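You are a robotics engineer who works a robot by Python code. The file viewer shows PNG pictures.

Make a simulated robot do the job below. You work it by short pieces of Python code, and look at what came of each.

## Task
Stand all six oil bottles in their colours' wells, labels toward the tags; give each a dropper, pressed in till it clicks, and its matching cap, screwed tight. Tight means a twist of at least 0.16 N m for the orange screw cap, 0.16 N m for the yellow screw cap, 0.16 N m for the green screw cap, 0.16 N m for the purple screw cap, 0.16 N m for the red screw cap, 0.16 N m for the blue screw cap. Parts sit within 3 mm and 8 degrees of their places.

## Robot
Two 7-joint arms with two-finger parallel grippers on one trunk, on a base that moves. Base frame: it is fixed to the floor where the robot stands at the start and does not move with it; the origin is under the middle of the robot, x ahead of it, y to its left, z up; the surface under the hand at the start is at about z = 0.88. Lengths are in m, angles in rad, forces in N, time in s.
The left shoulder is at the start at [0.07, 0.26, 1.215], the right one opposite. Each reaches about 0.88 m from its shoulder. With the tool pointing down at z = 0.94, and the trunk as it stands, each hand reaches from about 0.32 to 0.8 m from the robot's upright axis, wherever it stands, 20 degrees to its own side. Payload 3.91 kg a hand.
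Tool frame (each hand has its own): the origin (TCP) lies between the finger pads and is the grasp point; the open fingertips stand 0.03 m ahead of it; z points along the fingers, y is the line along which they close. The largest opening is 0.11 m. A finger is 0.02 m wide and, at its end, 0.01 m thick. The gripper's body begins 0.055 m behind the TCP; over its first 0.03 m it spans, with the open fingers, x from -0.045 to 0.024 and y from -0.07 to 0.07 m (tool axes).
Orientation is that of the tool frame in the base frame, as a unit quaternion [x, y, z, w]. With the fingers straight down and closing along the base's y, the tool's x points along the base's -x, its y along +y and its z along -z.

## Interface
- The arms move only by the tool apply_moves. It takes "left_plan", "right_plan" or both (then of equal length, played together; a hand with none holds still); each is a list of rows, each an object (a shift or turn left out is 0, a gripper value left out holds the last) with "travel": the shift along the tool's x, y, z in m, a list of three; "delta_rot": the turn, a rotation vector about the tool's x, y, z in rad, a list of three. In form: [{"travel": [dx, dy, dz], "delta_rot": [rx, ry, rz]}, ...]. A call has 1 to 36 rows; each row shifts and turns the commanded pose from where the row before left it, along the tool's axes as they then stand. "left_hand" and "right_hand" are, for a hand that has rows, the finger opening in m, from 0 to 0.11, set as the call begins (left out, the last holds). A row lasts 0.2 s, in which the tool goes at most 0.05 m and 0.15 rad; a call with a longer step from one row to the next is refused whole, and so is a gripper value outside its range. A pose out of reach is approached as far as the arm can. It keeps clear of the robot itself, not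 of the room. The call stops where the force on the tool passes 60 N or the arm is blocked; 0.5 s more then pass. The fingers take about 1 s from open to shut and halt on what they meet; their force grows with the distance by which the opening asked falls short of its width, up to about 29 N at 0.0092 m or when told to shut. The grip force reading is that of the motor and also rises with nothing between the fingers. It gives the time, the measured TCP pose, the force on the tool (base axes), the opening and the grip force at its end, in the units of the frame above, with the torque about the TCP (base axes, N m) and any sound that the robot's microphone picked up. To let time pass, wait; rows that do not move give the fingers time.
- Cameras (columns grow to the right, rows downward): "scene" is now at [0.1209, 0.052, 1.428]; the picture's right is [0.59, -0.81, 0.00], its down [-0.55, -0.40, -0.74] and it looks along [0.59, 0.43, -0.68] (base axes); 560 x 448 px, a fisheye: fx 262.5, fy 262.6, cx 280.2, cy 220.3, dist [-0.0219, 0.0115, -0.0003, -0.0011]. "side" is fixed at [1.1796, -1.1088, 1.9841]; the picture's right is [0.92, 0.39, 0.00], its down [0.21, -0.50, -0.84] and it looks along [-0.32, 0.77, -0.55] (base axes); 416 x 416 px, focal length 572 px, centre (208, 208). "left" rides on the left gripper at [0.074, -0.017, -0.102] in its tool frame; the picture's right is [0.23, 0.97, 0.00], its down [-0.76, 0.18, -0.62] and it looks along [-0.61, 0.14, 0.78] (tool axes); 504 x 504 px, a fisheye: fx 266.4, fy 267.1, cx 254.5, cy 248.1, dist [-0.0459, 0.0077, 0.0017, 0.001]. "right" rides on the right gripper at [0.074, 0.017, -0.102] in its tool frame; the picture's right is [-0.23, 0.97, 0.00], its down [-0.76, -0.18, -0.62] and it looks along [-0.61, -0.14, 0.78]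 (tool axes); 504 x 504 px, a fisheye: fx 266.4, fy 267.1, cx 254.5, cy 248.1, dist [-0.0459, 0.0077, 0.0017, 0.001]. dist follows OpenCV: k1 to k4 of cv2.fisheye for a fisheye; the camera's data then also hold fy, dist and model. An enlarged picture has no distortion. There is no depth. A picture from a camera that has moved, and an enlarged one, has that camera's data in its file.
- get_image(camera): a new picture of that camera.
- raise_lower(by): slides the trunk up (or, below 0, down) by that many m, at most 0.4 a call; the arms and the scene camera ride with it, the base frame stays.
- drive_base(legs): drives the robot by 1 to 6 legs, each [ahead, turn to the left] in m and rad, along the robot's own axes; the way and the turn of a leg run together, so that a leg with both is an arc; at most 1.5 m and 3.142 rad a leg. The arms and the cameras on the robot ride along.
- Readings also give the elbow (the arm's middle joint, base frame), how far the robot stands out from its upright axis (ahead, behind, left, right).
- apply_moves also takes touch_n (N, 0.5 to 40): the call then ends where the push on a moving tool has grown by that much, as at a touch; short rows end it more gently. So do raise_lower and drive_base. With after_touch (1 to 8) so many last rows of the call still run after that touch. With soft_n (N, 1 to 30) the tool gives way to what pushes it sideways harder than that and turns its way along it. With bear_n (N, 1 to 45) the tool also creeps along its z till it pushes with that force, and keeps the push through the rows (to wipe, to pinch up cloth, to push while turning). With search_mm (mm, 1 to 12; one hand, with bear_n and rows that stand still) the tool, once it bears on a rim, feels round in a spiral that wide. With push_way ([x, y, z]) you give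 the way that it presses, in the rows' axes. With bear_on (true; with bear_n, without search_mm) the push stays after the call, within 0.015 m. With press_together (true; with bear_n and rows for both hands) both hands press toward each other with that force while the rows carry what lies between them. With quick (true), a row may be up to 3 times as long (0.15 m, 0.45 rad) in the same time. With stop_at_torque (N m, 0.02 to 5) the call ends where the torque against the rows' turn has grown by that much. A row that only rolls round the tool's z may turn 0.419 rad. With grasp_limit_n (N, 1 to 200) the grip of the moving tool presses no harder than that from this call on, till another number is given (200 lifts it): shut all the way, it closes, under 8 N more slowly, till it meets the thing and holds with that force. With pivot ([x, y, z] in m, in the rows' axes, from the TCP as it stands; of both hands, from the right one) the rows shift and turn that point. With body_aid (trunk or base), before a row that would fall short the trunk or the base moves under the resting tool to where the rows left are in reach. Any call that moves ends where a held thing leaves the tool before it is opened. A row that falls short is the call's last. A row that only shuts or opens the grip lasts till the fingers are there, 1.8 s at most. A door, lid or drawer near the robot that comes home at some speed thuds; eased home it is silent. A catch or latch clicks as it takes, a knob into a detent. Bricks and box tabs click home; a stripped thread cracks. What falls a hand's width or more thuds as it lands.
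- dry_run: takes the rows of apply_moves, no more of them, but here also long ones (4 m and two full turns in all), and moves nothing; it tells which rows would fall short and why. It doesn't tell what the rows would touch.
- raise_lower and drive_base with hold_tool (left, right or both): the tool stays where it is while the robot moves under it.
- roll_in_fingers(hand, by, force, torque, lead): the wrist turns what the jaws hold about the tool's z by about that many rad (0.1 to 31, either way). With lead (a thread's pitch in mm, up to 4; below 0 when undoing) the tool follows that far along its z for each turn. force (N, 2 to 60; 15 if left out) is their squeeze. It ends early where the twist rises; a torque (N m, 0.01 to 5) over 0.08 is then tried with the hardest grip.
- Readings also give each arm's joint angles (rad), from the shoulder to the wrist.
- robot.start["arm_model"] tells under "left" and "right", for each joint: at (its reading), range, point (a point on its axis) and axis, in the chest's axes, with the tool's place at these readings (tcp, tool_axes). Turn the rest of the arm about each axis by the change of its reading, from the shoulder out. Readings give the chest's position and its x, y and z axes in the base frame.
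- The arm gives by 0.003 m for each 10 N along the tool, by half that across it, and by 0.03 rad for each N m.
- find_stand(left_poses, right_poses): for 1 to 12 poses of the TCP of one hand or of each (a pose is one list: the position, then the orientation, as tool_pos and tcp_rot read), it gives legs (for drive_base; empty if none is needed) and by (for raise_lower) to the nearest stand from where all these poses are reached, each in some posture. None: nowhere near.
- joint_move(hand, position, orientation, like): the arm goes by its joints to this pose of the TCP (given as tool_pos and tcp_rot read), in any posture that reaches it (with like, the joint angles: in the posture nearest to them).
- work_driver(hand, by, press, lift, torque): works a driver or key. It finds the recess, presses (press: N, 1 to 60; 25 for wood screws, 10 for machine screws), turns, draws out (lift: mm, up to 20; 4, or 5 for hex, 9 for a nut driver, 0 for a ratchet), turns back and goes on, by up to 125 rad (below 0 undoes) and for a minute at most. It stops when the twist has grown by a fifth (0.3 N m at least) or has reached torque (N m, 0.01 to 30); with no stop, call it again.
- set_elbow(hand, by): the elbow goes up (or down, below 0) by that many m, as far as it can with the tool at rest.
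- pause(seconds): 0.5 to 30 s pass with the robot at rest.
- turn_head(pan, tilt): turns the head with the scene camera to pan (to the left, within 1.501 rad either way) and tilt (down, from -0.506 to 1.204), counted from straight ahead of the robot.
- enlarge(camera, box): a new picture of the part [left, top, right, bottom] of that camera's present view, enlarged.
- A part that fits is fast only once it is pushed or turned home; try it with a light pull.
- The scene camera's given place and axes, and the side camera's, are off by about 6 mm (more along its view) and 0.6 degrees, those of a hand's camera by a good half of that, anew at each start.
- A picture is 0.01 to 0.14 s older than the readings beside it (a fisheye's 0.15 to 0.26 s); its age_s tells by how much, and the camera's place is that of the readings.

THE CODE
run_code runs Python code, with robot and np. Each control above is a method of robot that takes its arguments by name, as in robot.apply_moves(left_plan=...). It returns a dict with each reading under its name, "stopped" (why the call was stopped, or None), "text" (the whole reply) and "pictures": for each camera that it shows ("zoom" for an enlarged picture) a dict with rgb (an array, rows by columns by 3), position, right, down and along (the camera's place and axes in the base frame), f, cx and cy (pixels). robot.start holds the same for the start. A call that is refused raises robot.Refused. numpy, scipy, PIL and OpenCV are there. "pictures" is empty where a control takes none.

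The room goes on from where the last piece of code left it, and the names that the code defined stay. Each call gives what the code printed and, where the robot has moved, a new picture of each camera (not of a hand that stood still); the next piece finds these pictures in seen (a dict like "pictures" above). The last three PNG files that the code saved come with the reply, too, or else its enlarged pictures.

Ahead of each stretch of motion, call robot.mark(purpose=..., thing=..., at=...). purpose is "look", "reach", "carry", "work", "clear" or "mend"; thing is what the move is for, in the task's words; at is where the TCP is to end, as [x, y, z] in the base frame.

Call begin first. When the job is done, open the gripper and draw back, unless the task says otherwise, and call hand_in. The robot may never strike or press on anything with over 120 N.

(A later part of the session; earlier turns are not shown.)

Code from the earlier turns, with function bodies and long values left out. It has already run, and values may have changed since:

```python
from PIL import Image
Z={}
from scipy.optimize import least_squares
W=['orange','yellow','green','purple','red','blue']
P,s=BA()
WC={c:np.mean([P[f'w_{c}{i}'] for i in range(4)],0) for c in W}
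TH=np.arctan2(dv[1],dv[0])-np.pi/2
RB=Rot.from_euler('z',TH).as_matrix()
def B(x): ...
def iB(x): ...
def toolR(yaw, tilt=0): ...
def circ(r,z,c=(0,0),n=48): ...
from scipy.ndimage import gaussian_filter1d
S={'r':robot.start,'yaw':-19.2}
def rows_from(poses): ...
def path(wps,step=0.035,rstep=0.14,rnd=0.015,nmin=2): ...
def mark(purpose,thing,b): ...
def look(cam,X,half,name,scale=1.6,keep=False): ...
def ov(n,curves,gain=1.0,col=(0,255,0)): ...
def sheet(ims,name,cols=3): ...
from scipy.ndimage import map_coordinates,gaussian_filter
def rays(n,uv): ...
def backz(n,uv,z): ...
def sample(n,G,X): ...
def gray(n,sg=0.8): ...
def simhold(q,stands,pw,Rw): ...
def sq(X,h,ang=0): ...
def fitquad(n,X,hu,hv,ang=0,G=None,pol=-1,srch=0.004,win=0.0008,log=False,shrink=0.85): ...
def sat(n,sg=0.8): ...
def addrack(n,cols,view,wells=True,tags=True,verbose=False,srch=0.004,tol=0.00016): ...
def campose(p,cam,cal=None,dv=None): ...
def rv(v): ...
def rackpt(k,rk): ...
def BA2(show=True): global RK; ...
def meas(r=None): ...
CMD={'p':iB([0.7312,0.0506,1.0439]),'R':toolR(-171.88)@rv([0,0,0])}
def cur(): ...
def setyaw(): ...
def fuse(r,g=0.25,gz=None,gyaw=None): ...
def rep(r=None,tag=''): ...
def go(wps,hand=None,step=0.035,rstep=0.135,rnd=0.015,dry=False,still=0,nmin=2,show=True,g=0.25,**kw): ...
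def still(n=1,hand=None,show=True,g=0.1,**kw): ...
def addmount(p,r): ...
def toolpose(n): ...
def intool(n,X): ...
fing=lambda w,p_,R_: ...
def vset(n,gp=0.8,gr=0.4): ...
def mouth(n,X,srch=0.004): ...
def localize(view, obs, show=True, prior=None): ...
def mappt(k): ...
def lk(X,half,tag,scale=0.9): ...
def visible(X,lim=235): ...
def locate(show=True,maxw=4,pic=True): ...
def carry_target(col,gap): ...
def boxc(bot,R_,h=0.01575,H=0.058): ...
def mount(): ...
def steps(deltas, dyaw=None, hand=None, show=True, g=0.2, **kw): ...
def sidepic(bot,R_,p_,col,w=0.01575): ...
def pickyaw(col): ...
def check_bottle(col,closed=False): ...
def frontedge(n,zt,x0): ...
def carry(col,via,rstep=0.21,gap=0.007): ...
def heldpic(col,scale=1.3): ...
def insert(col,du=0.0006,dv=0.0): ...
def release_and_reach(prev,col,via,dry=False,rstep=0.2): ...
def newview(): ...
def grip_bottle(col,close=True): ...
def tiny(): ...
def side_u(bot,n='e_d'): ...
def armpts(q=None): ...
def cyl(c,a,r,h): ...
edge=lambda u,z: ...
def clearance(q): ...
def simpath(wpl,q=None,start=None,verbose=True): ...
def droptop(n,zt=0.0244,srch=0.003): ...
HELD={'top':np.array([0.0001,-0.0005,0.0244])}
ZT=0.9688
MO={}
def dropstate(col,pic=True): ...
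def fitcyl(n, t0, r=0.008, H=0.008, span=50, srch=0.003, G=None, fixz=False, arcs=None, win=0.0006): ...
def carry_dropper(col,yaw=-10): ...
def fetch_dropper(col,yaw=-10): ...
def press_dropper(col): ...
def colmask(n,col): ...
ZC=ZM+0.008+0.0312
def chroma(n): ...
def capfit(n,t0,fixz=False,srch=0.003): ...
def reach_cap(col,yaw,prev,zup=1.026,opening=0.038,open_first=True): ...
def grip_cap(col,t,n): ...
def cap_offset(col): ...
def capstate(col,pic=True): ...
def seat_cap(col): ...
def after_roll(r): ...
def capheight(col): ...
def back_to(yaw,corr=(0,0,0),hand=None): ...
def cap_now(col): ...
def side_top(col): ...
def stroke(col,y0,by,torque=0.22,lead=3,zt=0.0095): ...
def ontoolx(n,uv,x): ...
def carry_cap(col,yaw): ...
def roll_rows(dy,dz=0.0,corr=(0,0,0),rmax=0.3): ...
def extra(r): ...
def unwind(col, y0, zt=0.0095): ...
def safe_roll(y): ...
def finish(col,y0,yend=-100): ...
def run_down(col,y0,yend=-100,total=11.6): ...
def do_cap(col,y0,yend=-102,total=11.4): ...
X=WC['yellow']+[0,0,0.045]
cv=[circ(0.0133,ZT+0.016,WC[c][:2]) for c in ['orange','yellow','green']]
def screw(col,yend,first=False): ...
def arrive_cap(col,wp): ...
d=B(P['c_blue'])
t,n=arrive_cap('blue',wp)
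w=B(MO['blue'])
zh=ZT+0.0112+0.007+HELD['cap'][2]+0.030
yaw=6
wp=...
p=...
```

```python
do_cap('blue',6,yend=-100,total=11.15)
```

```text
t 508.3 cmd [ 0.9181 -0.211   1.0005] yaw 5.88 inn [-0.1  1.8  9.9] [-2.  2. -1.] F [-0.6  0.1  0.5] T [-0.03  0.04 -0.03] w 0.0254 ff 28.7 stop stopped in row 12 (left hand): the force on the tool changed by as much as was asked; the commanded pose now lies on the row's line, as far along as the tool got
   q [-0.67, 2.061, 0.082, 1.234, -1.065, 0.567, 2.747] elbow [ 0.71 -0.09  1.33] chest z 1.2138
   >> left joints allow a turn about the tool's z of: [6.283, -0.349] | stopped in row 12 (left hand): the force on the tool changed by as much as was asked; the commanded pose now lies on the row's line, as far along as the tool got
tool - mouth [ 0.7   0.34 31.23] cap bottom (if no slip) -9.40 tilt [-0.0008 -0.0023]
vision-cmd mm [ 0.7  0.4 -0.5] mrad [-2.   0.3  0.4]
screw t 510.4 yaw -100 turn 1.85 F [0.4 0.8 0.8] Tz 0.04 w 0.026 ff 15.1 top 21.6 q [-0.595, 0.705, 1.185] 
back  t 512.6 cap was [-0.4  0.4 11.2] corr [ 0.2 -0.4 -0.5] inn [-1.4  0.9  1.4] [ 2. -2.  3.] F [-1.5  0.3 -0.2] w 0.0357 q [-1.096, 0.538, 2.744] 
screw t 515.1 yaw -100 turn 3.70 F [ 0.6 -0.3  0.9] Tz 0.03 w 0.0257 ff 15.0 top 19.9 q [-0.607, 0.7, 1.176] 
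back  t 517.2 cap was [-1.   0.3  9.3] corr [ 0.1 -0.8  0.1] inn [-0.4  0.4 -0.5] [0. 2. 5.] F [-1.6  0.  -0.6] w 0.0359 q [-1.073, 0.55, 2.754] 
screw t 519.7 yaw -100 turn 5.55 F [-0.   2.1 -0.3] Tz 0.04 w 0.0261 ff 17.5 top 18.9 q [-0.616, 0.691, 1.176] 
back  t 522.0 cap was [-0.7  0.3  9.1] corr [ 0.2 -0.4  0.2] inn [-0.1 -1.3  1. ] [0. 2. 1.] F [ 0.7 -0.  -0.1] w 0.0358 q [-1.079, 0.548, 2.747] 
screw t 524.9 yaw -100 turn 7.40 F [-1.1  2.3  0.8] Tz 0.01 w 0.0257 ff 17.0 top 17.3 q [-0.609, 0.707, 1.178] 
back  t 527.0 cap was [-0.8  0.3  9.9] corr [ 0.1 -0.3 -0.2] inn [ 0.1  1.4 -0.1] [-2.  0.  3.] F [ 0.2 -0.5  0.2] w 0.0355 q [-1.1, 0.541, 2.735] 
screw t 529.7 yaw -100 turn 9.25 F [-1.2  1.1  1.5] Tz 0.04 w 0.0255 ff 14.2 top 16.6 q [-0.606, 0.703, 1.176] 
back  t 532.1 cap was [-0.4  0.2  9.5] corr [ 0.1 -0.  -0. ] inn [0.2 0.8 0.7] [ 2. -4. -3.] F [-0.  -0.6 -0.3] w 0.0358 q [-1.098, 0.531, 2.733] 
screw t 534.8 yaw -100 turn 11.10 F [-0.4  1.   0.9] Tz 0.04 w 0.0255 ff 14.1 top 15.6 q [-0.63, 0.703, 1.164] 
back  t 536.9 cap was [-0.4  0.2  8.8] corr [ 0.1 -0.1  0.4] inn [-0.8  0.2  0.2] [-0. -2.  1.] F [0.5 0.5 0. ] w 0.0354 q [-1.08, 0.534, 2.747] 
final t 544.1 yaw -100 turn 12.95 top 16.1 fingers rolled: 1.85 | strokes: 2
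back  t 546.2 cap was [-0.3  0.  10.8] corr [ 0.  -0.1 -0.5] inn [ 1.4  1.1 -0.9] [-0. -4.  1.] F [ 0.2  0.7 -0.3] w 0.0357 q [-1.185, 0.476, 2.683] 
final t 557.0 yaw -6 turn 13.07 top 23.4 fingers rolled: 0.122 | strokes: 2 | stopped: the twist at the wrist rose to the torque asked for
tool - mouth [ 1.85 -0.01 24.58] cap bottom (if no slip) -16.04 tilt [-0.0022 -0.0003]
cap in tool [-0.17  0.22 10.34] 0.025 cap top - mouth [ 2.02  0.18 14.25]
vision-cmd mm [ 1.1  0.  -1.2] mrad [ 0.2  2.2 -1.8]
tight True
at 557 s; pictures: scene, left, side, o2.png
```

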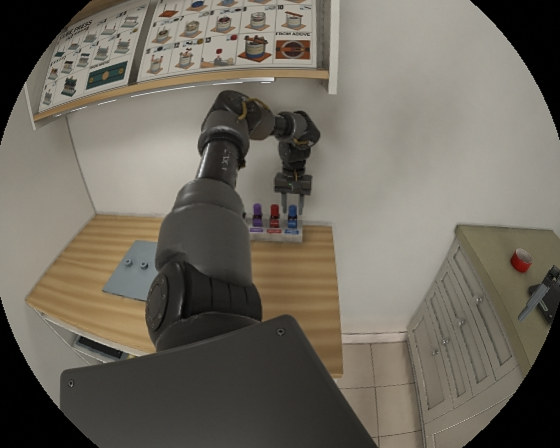

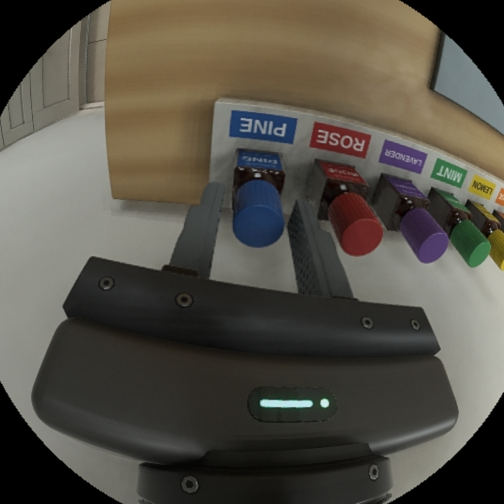

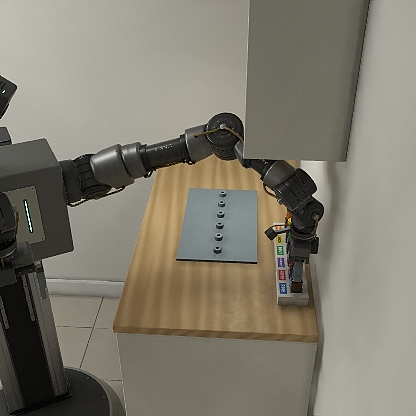

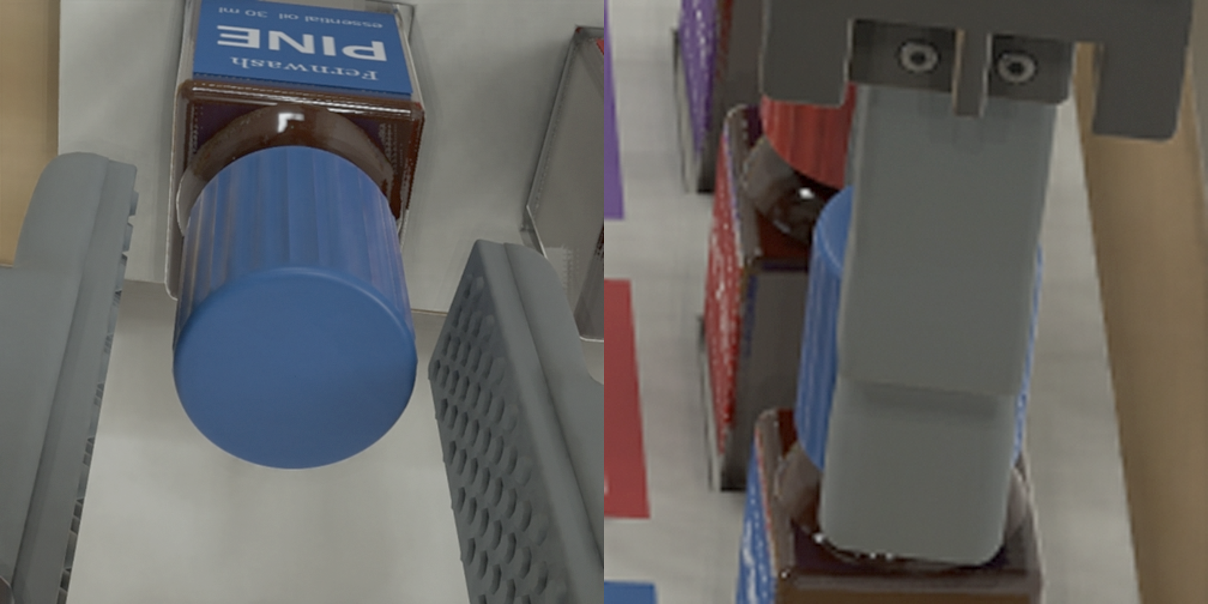

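```python
def ribs(n):
    p_,R_=toolpose(n); t,er=capfit(n,[0,0,0.010],srch=0.003); c=p_+R_@t
    a=np.radians(np.arange(140,221,0.25))+TH; X=c+np.stack(np.broadcast_arrays(0.0132*np.cos(a)[:,None],0.0132*np.sin(a)[:,None],-np.linspace(0.006,0.024,15)[None,:]),-1)
    g=np.log(sample(n,gray(n,0.6),X).mean(1)); return gaussian_filter1d(g,2)-gaussian_filter1d(g,20),c
locate(pic=False,show=False); nA=lk(MO['blue']+[0,0,0.003],0.025,'r',1.2); gA,cA=ribs(nA)
mark('work','blue screw cap',B(CMD['p']))
r=steps([(-0.0006,0,0),(0,0,0),(0,0,0)],hand=0.0,show=False); print('closed',r['left_gripper_width'],r['left_finger_force'],r['left_torque'])
y0=S['yaw']
r=robot.apply_moves(left_plan=[{'delta_rot':[0,0,0.012]}]*22,stop_at_torque=0.17)
p,R=meas(r); xb=B(R[:,0]); ym=np.degrees(np.arctan2(-xb[1],-xb[0])); CMD['R']=toolR(ym); S['yaw']=ym; fuse(r,0.2); rep(r); print('rolled deg',y0-ym,r['left_torque'])
locate(pic=False,show=False); nB=lk(MO['blue']+[0,0,0.003],0.025,'r',1.2); gB,cB=ribs(nB)
sh=np.arange(-40,41); cc=[np.corrcoef(gA[45:-45],np.roll(gB,s_)[45:-45])[0,1] for s_ in sh]; print('rib shift deg',sh[int(np.argmax(cc))]*0.25,max(cc),(B(cB-cA)*1000).round(2))
sheet([ov(nA,[],1.5),ov(nB,[],1.5)],'o2',2)
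```

```text
closed 0.0255 28.8 [-0.02, -0.02, -0.04]
 t 560.2 cmd [ 0.919  -0.2106  0.9943] yaw -10.07 inn [-0.3  0.8  1.5] [-2.  7.  0.] F [-1.8  0.3  0.8] T [ 0.05 -0.02  0.01] w 0.0255 ff 28.8 stop stopped in row 8 (left hand): the torque grew by the amount asked; the commanded pose is now the measured one
   q [-0.717, 2.023, 0.192, 1.203, -1.143, 0.522, 2.419] elbow [ 0.71 -0.09  1.32] chest z 1.2133
   >> left joints allow a turn about the tool's z of: [6.283, -0.698] | stopped in row 8 (left hand): the torque grew by the amount asked; the commanded pose is now the measured one
rolled deg 4.021296990600076 [0.05, 0.0, 0.01]
rib shift deg 3.75 0.987347874428856 [-0.24 -0.04 -0.05]
at 560 s; pictures: scene, left, side, o2.png
```

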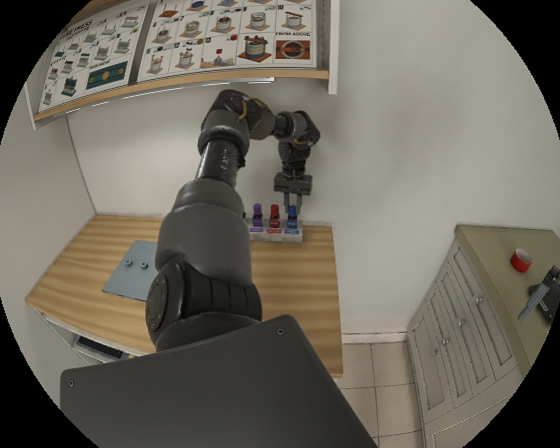

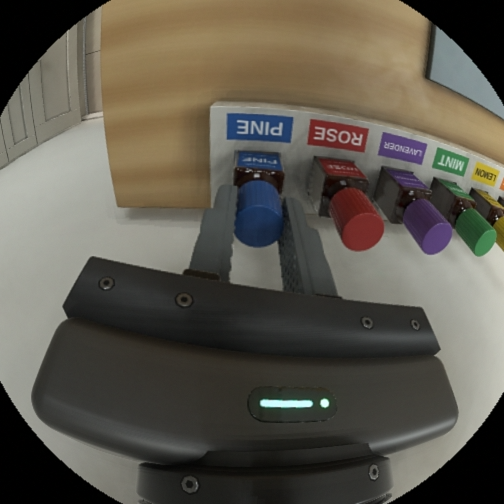

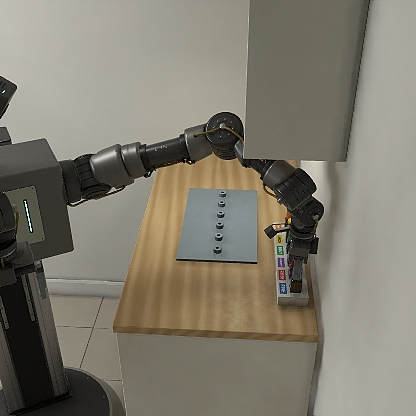

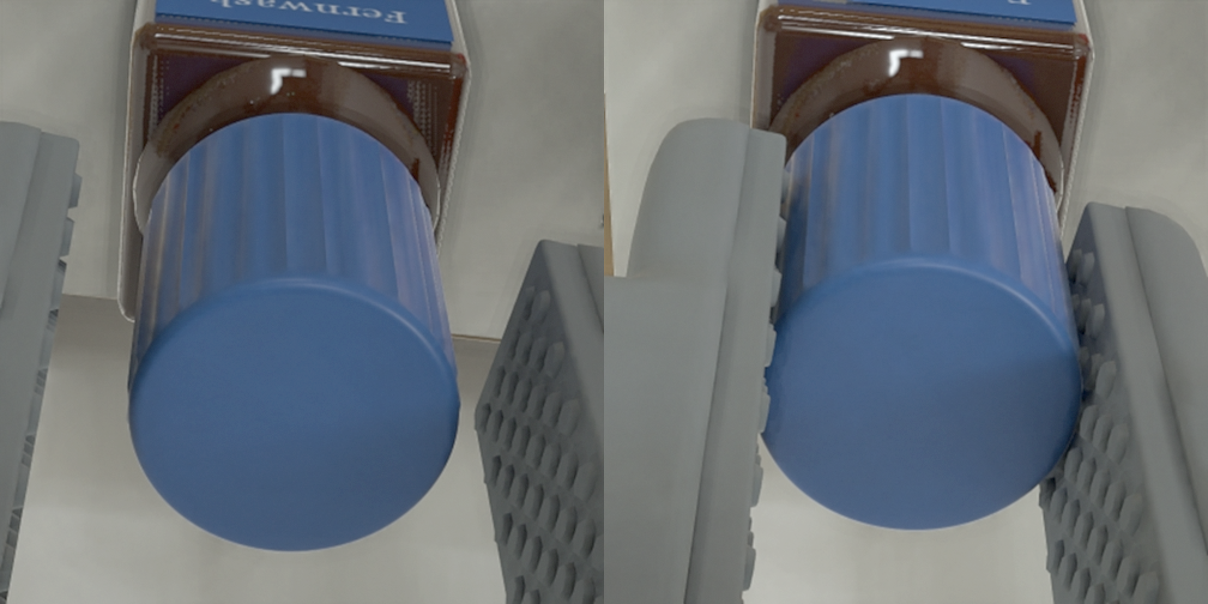

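```python
def label_yaw(col,n):
    a=Z[n]['rgb'].astype(float); G=gaussian_filter(a.max(2)-a.min(2),0.8); best=None
    vs=np.linspace(-0.011,0.011,23); t=np.linspace(-0.006,0.006,121)
    X=np.r_[WC[col][:2],0.9395]+np.stack(np.broadcast_arrays((-0.016+t)[None,:],vs[:,None],0*t[None,:]),-1)@RB.T
    d=-np.gradient(gaussian_filter1d(sample(n,G,X),1.5,axis=1),axis=1); k=d.argmax(1)
    s=least_squares(lambda x:t[k]-x[0]-x[1]*vs,[np.median(t[k]),0],loss='cauchy',f_scale=0.0001)
    pts=np.r_[WC[col][:2],0.9395]+np.c_[-0.016+s.x[0]+s.x[1]*vs,vs,0*vs]@RB.T
    return -np.degrees(s.x[1]),s.x[0]*1000,np.median(np.abs(s.fun))*1000,pts
ims=[]
for c in ['blue','red','purple']:
    n=lk(np.r_[WC[c][:2],0.935]+iB([-0.014,0,0]),0.026,'L'+c,0.9); y,o,e,pts=label_yaw(c,n); print(c,round(y,1),round(o,2),round(e,3)); ims.append(ov(n,[pts],1.3))
sheet(ims,'o1',3)
```

```text
blue -5.6 -4.56 0.44
red -1.4 -4.76 0.287
purple 1.2 1.58 0.061
at 560 s; pictures: o1.png
```

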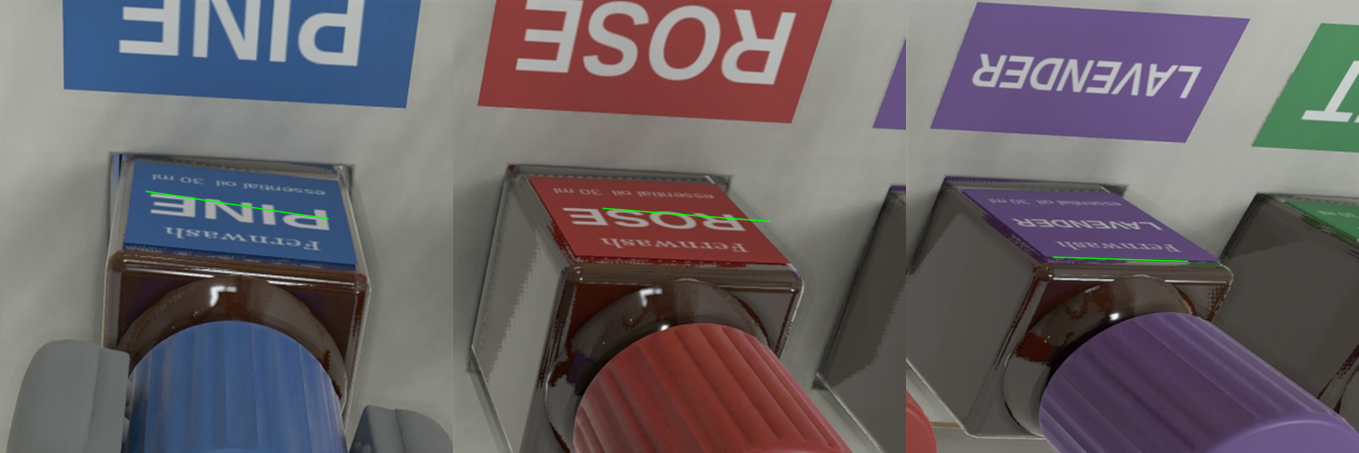

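```python
p=B(CMD['p']); y0=S['yaw']
wp=[(p[0]-0.002,p[1],1.025,y0),(0.865,p[1]+0.01,1.03,y0),(0.74,-0.04,1.035,-12),(0.70,0.07,1.03,-12)]
simpath(wp); assert S['worst'][0]>0.02 and S['worst'][1]>0.009
mark('clear','blue screw cap',wp[-1]); still(1,hand=0.042,show=False); go(wp,step=0.033,rnd=0.012)
X=np.mean([WC[c] for c in W],0)+[0,0,0.04]
look('scene',X,0.2,'f1',2.2); look('side',X,0.15,'f2',2.2)
cv=[circ(0.0133,ZT+0.016,WC[c][:2]) for c in W]
Image.fromarray(ov('f1',[],1.2)[330:900]).save('o1.png'); Image.fromarray(ov('f2',cv,1.2)).save('o2.png')
for c in W: MO[c]=np.r_[WC[c][:2],ZT]
print([round(float(side_top(c)),1) for c in W])
```

```text
[  0.917   -0.2106   1.025  -10.0723] [-0.64  2.05  0.17  1.2  -1.2   0.54  2.39] marg 0.26 cupb 0.018 wall 0.038 elbow [ 0.71 -0.09  1.34]
[  0.865   -0.2006   1.03   -10.0723] [-0.36  1.93  0.12  1.49 -1.34  0.36  2.51] marg 0.13 cupb 0.018 wall 0.044 elbow [ 0.7  -0.03  1.33]
[  0.74   -0.04    1.035 -12.   ] [ 0.82  2.14 -1.01  2.06 -1.3   0.29  2.5 ] marg -0.12 cupb 0.035 wall 0.093 elbow [0.58 0.13 1.35]
[  0.7    0.07   1.03 -12.  ] [ 0.97  2.39 -1.32  2.05 -1.21  0.29  2.21] marg 0.18 cupb 0.049 wall 0.209 elbow [0.5  0.18 1.36]
Traceback (most recent call last):
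  File "code91", line 4, in <module>
    simpath(wp); assert S['worst'][0]>0.02 and S['worst'][1]>0.009
                        ^^^^^^^^^^^^^^^^^^^^^^^^^^^^^^^^^^^^^^^^^^
AssertionError
at 560 s; pictures: none, as the robot has not moved
```

```python
wp=[(p[0]-0.002,p[1],1.025,y0),(0.865,p[1]+0.008,1.028,-25),(0.70,-0.06,1.025,-65)]
simpath(wp); assert S['worst'][0]>0.02 and S['worst'][1]>0.009
mark('clear','blue screw cap',wp[-1]); still(1,hand=0.042,show=False); go(wp,step=0.033,rnd=0.012)
X=np.mean([WC[c] for c in W],0)+[0,0,0.04]
look('scene',X,0.2,'f1',2.2); look('side',X,0.15,'f2',2.2)
cv=[circ(0.0133,ZT+0.016,WC[c][:2]) for c in W]
Image.fromarray(ov('f1',[],1.2)[330:900]).save('o1.png'); Image.fromarray(ov('f2',cv,1.2)).save('o2.png')
for c in W: MO[c]=np.r_[WC[c][:2],ZT]
print([round(float(side_top(c)),1) for c in W])
```

```text
[  0.917   -0.2106   1.025  -10.0723] [-0.64  2.05  0.17  1.2  -1.2   0.54  2.39] marg 0.26 cupb 0.018 wall 0.038 elbow [ 0.71 -0.09  1.34]
[  0.865   -0.2026   1.028  -25.    ] [-0.36  1.96  0.08  1.5  -1.29  0.38  2.27] marg 0.18 cupb 0.018 wall 0.044 elbow [ 0.7  -0.03  1.34]
[  0.7    -0.06    1.025 -65.   ] [ 0.75  2.18 -1.    2.25 -1.18  0.25  1.75] marg 0.00 cupb 0.032 wall 0.098 elbow [0.58 0.13 1.37]
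Traceback (most recent call last):
  File "code92", line 3, in <module>
    simpath(wp); assert S['worst'][0]>0.02 and S['worst'][1]>0.009
                        ^^^^^^^^^^^^^^^^^^^^^^^^^^^^^^^^^^^^^^^^^^
AssertionError
at 560 s; pictures: none, as the robot has not moved
```

```python
wp=[(p[0]-0.002,p[1],1.023,y0),(0.865,p[1]+0.005,1.022,-30),(0.80,-0.19,1.005,-65),(0.70,-0.12,1.0,-85)]
simpath(wp)
txt=robot.dry_run(left_plan=rows_from(path(wp,0.033,0.135,0.012)[0]))['text']; print(txt)
assert 'every row is in reach' in txt and S['worst'][1]>0.009 and S['worst'][0]>0
mark('clear','blue screw cap',wp[-1]); still(1,hand=0.042,show=False); go(wp,step=0.033,rnd=0.012)
X=np.mean([WC[c] for c in W],0)+[0,0,0.04]
look('scene',X,0.2,'f1',2.2); look('side',X,0.15,'f2',2.2)
cv=[circ(0.0133,ZT+0.016,WC[c][:2]) for c in W]
Image.fromarray(ov('f1',[],1.2)[330:900]).save('o1.png'); Image.fromarray(ov('f2',cv,1.2)).save('o2.png')
for c in W: MO[c]=np.r_[WC[c][:2],ZT]
print([round(float(side_top(c)),1) for c in W])
```

```text
[  0.917   -0.2106   1.023  -10.0723] [-0.65  2.04  0.17  1.2  -1.2   0.54  2.4 ] marg 0.27 cupb 0.018 wall 0.038 elbow [ 0.71 -0.09  1.34]
[  0.865   -0.2056   1.022  -30.    ] [-0.38  1.96  0.07  1.5  -1.26  0.39  2.2 ] marg 0.21 cupb 0.018 wall 0.044 elbow [ 0.7  -0.04  1.34]
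[  0.8    -0.19    1.005 -65.   ] [-0.02  1.88 -0.18  1.83 -1.3   0.25  1.77] marg 0.17 cupb 0.026 wall 0.092 elbow [0.69 0.01 1.32]
[  0.7   -0.12   1.   -85.  ] [ 0.49  2.07 -0.81  2.28 -1.1   0.17  1.59] marg 0.16 cupb 0.045 wall 0.157 elbow [0.63 0.08 1.36]
every row is in reach
 t 564.0 cmd [ 0.6997 -0.1197  1.0005] yaw -85.00 inn [-1.3  1.2  1.8] [-1.  2. -0.] F [-0.5  0.1 -0.3] T [0.03 0.01 0.  ] w 0.0425 ff 0.0 stop None
   q [0.44, 2.103, -0.801, 2.285, -1.037, 0.176, 1.599] elbow [0.62 0.07 1.38] chest z 1.2137
   >> left joints allow a turn about the tool's z of: [4.538, -1.396]
[15.9, 16.0, 15.9, 15.7, 16.1, 16.0]
at 564 s; pictures: scene, left, side, o1.png, o2.png
```

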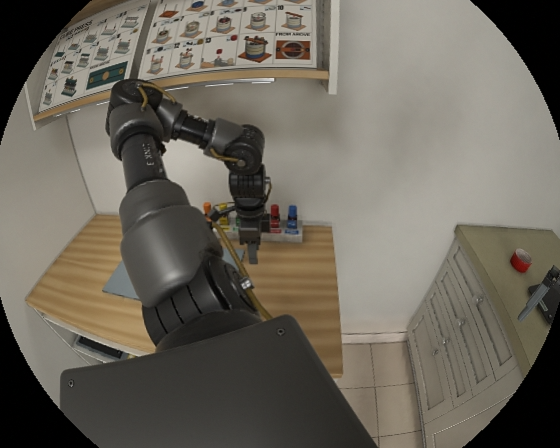

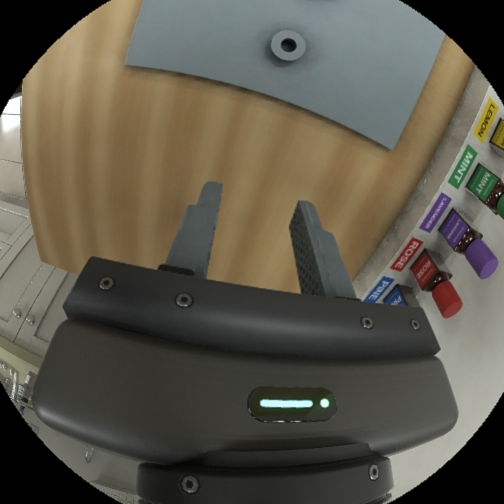

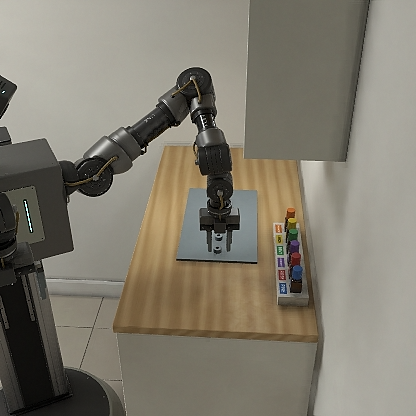

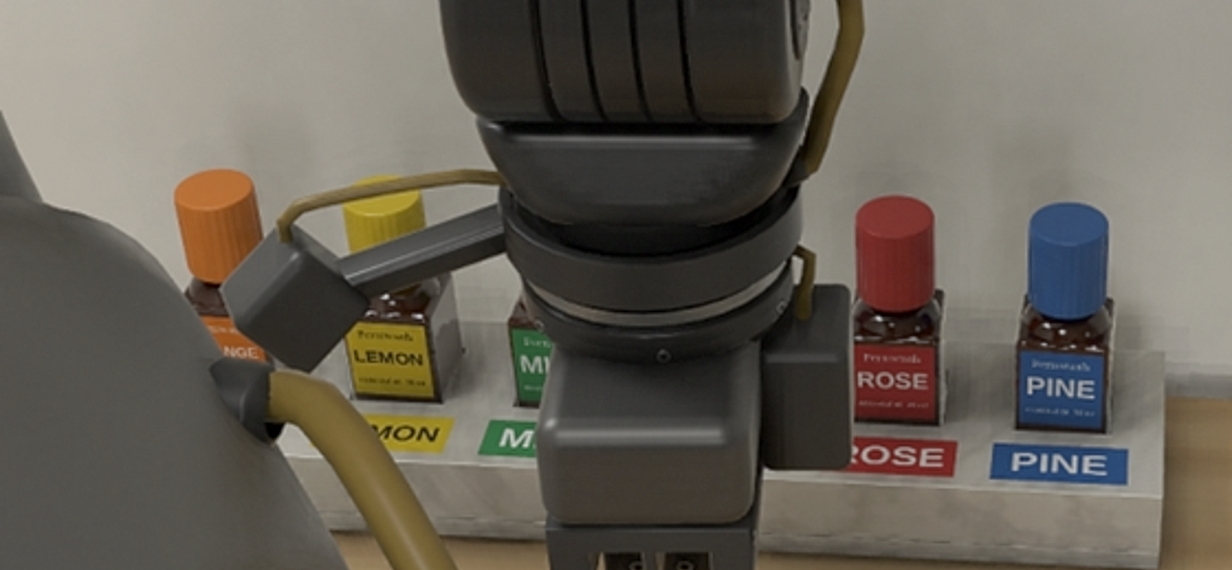

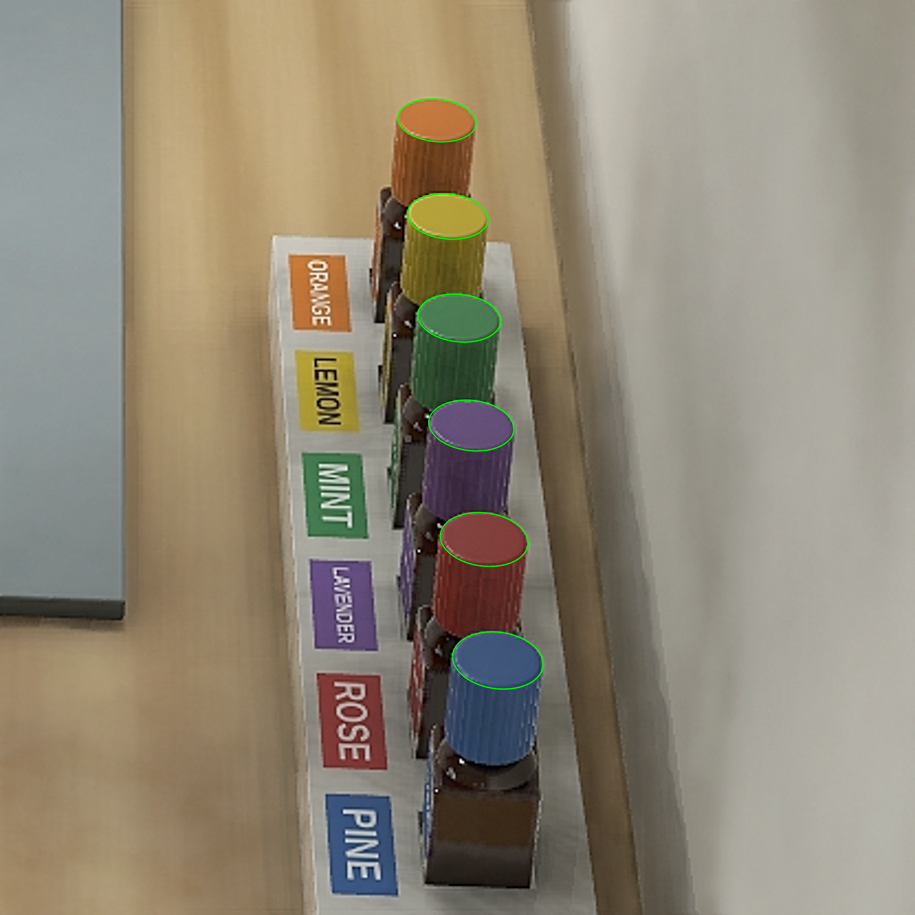

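Request:
hand_in()

```text
Handed in.
```

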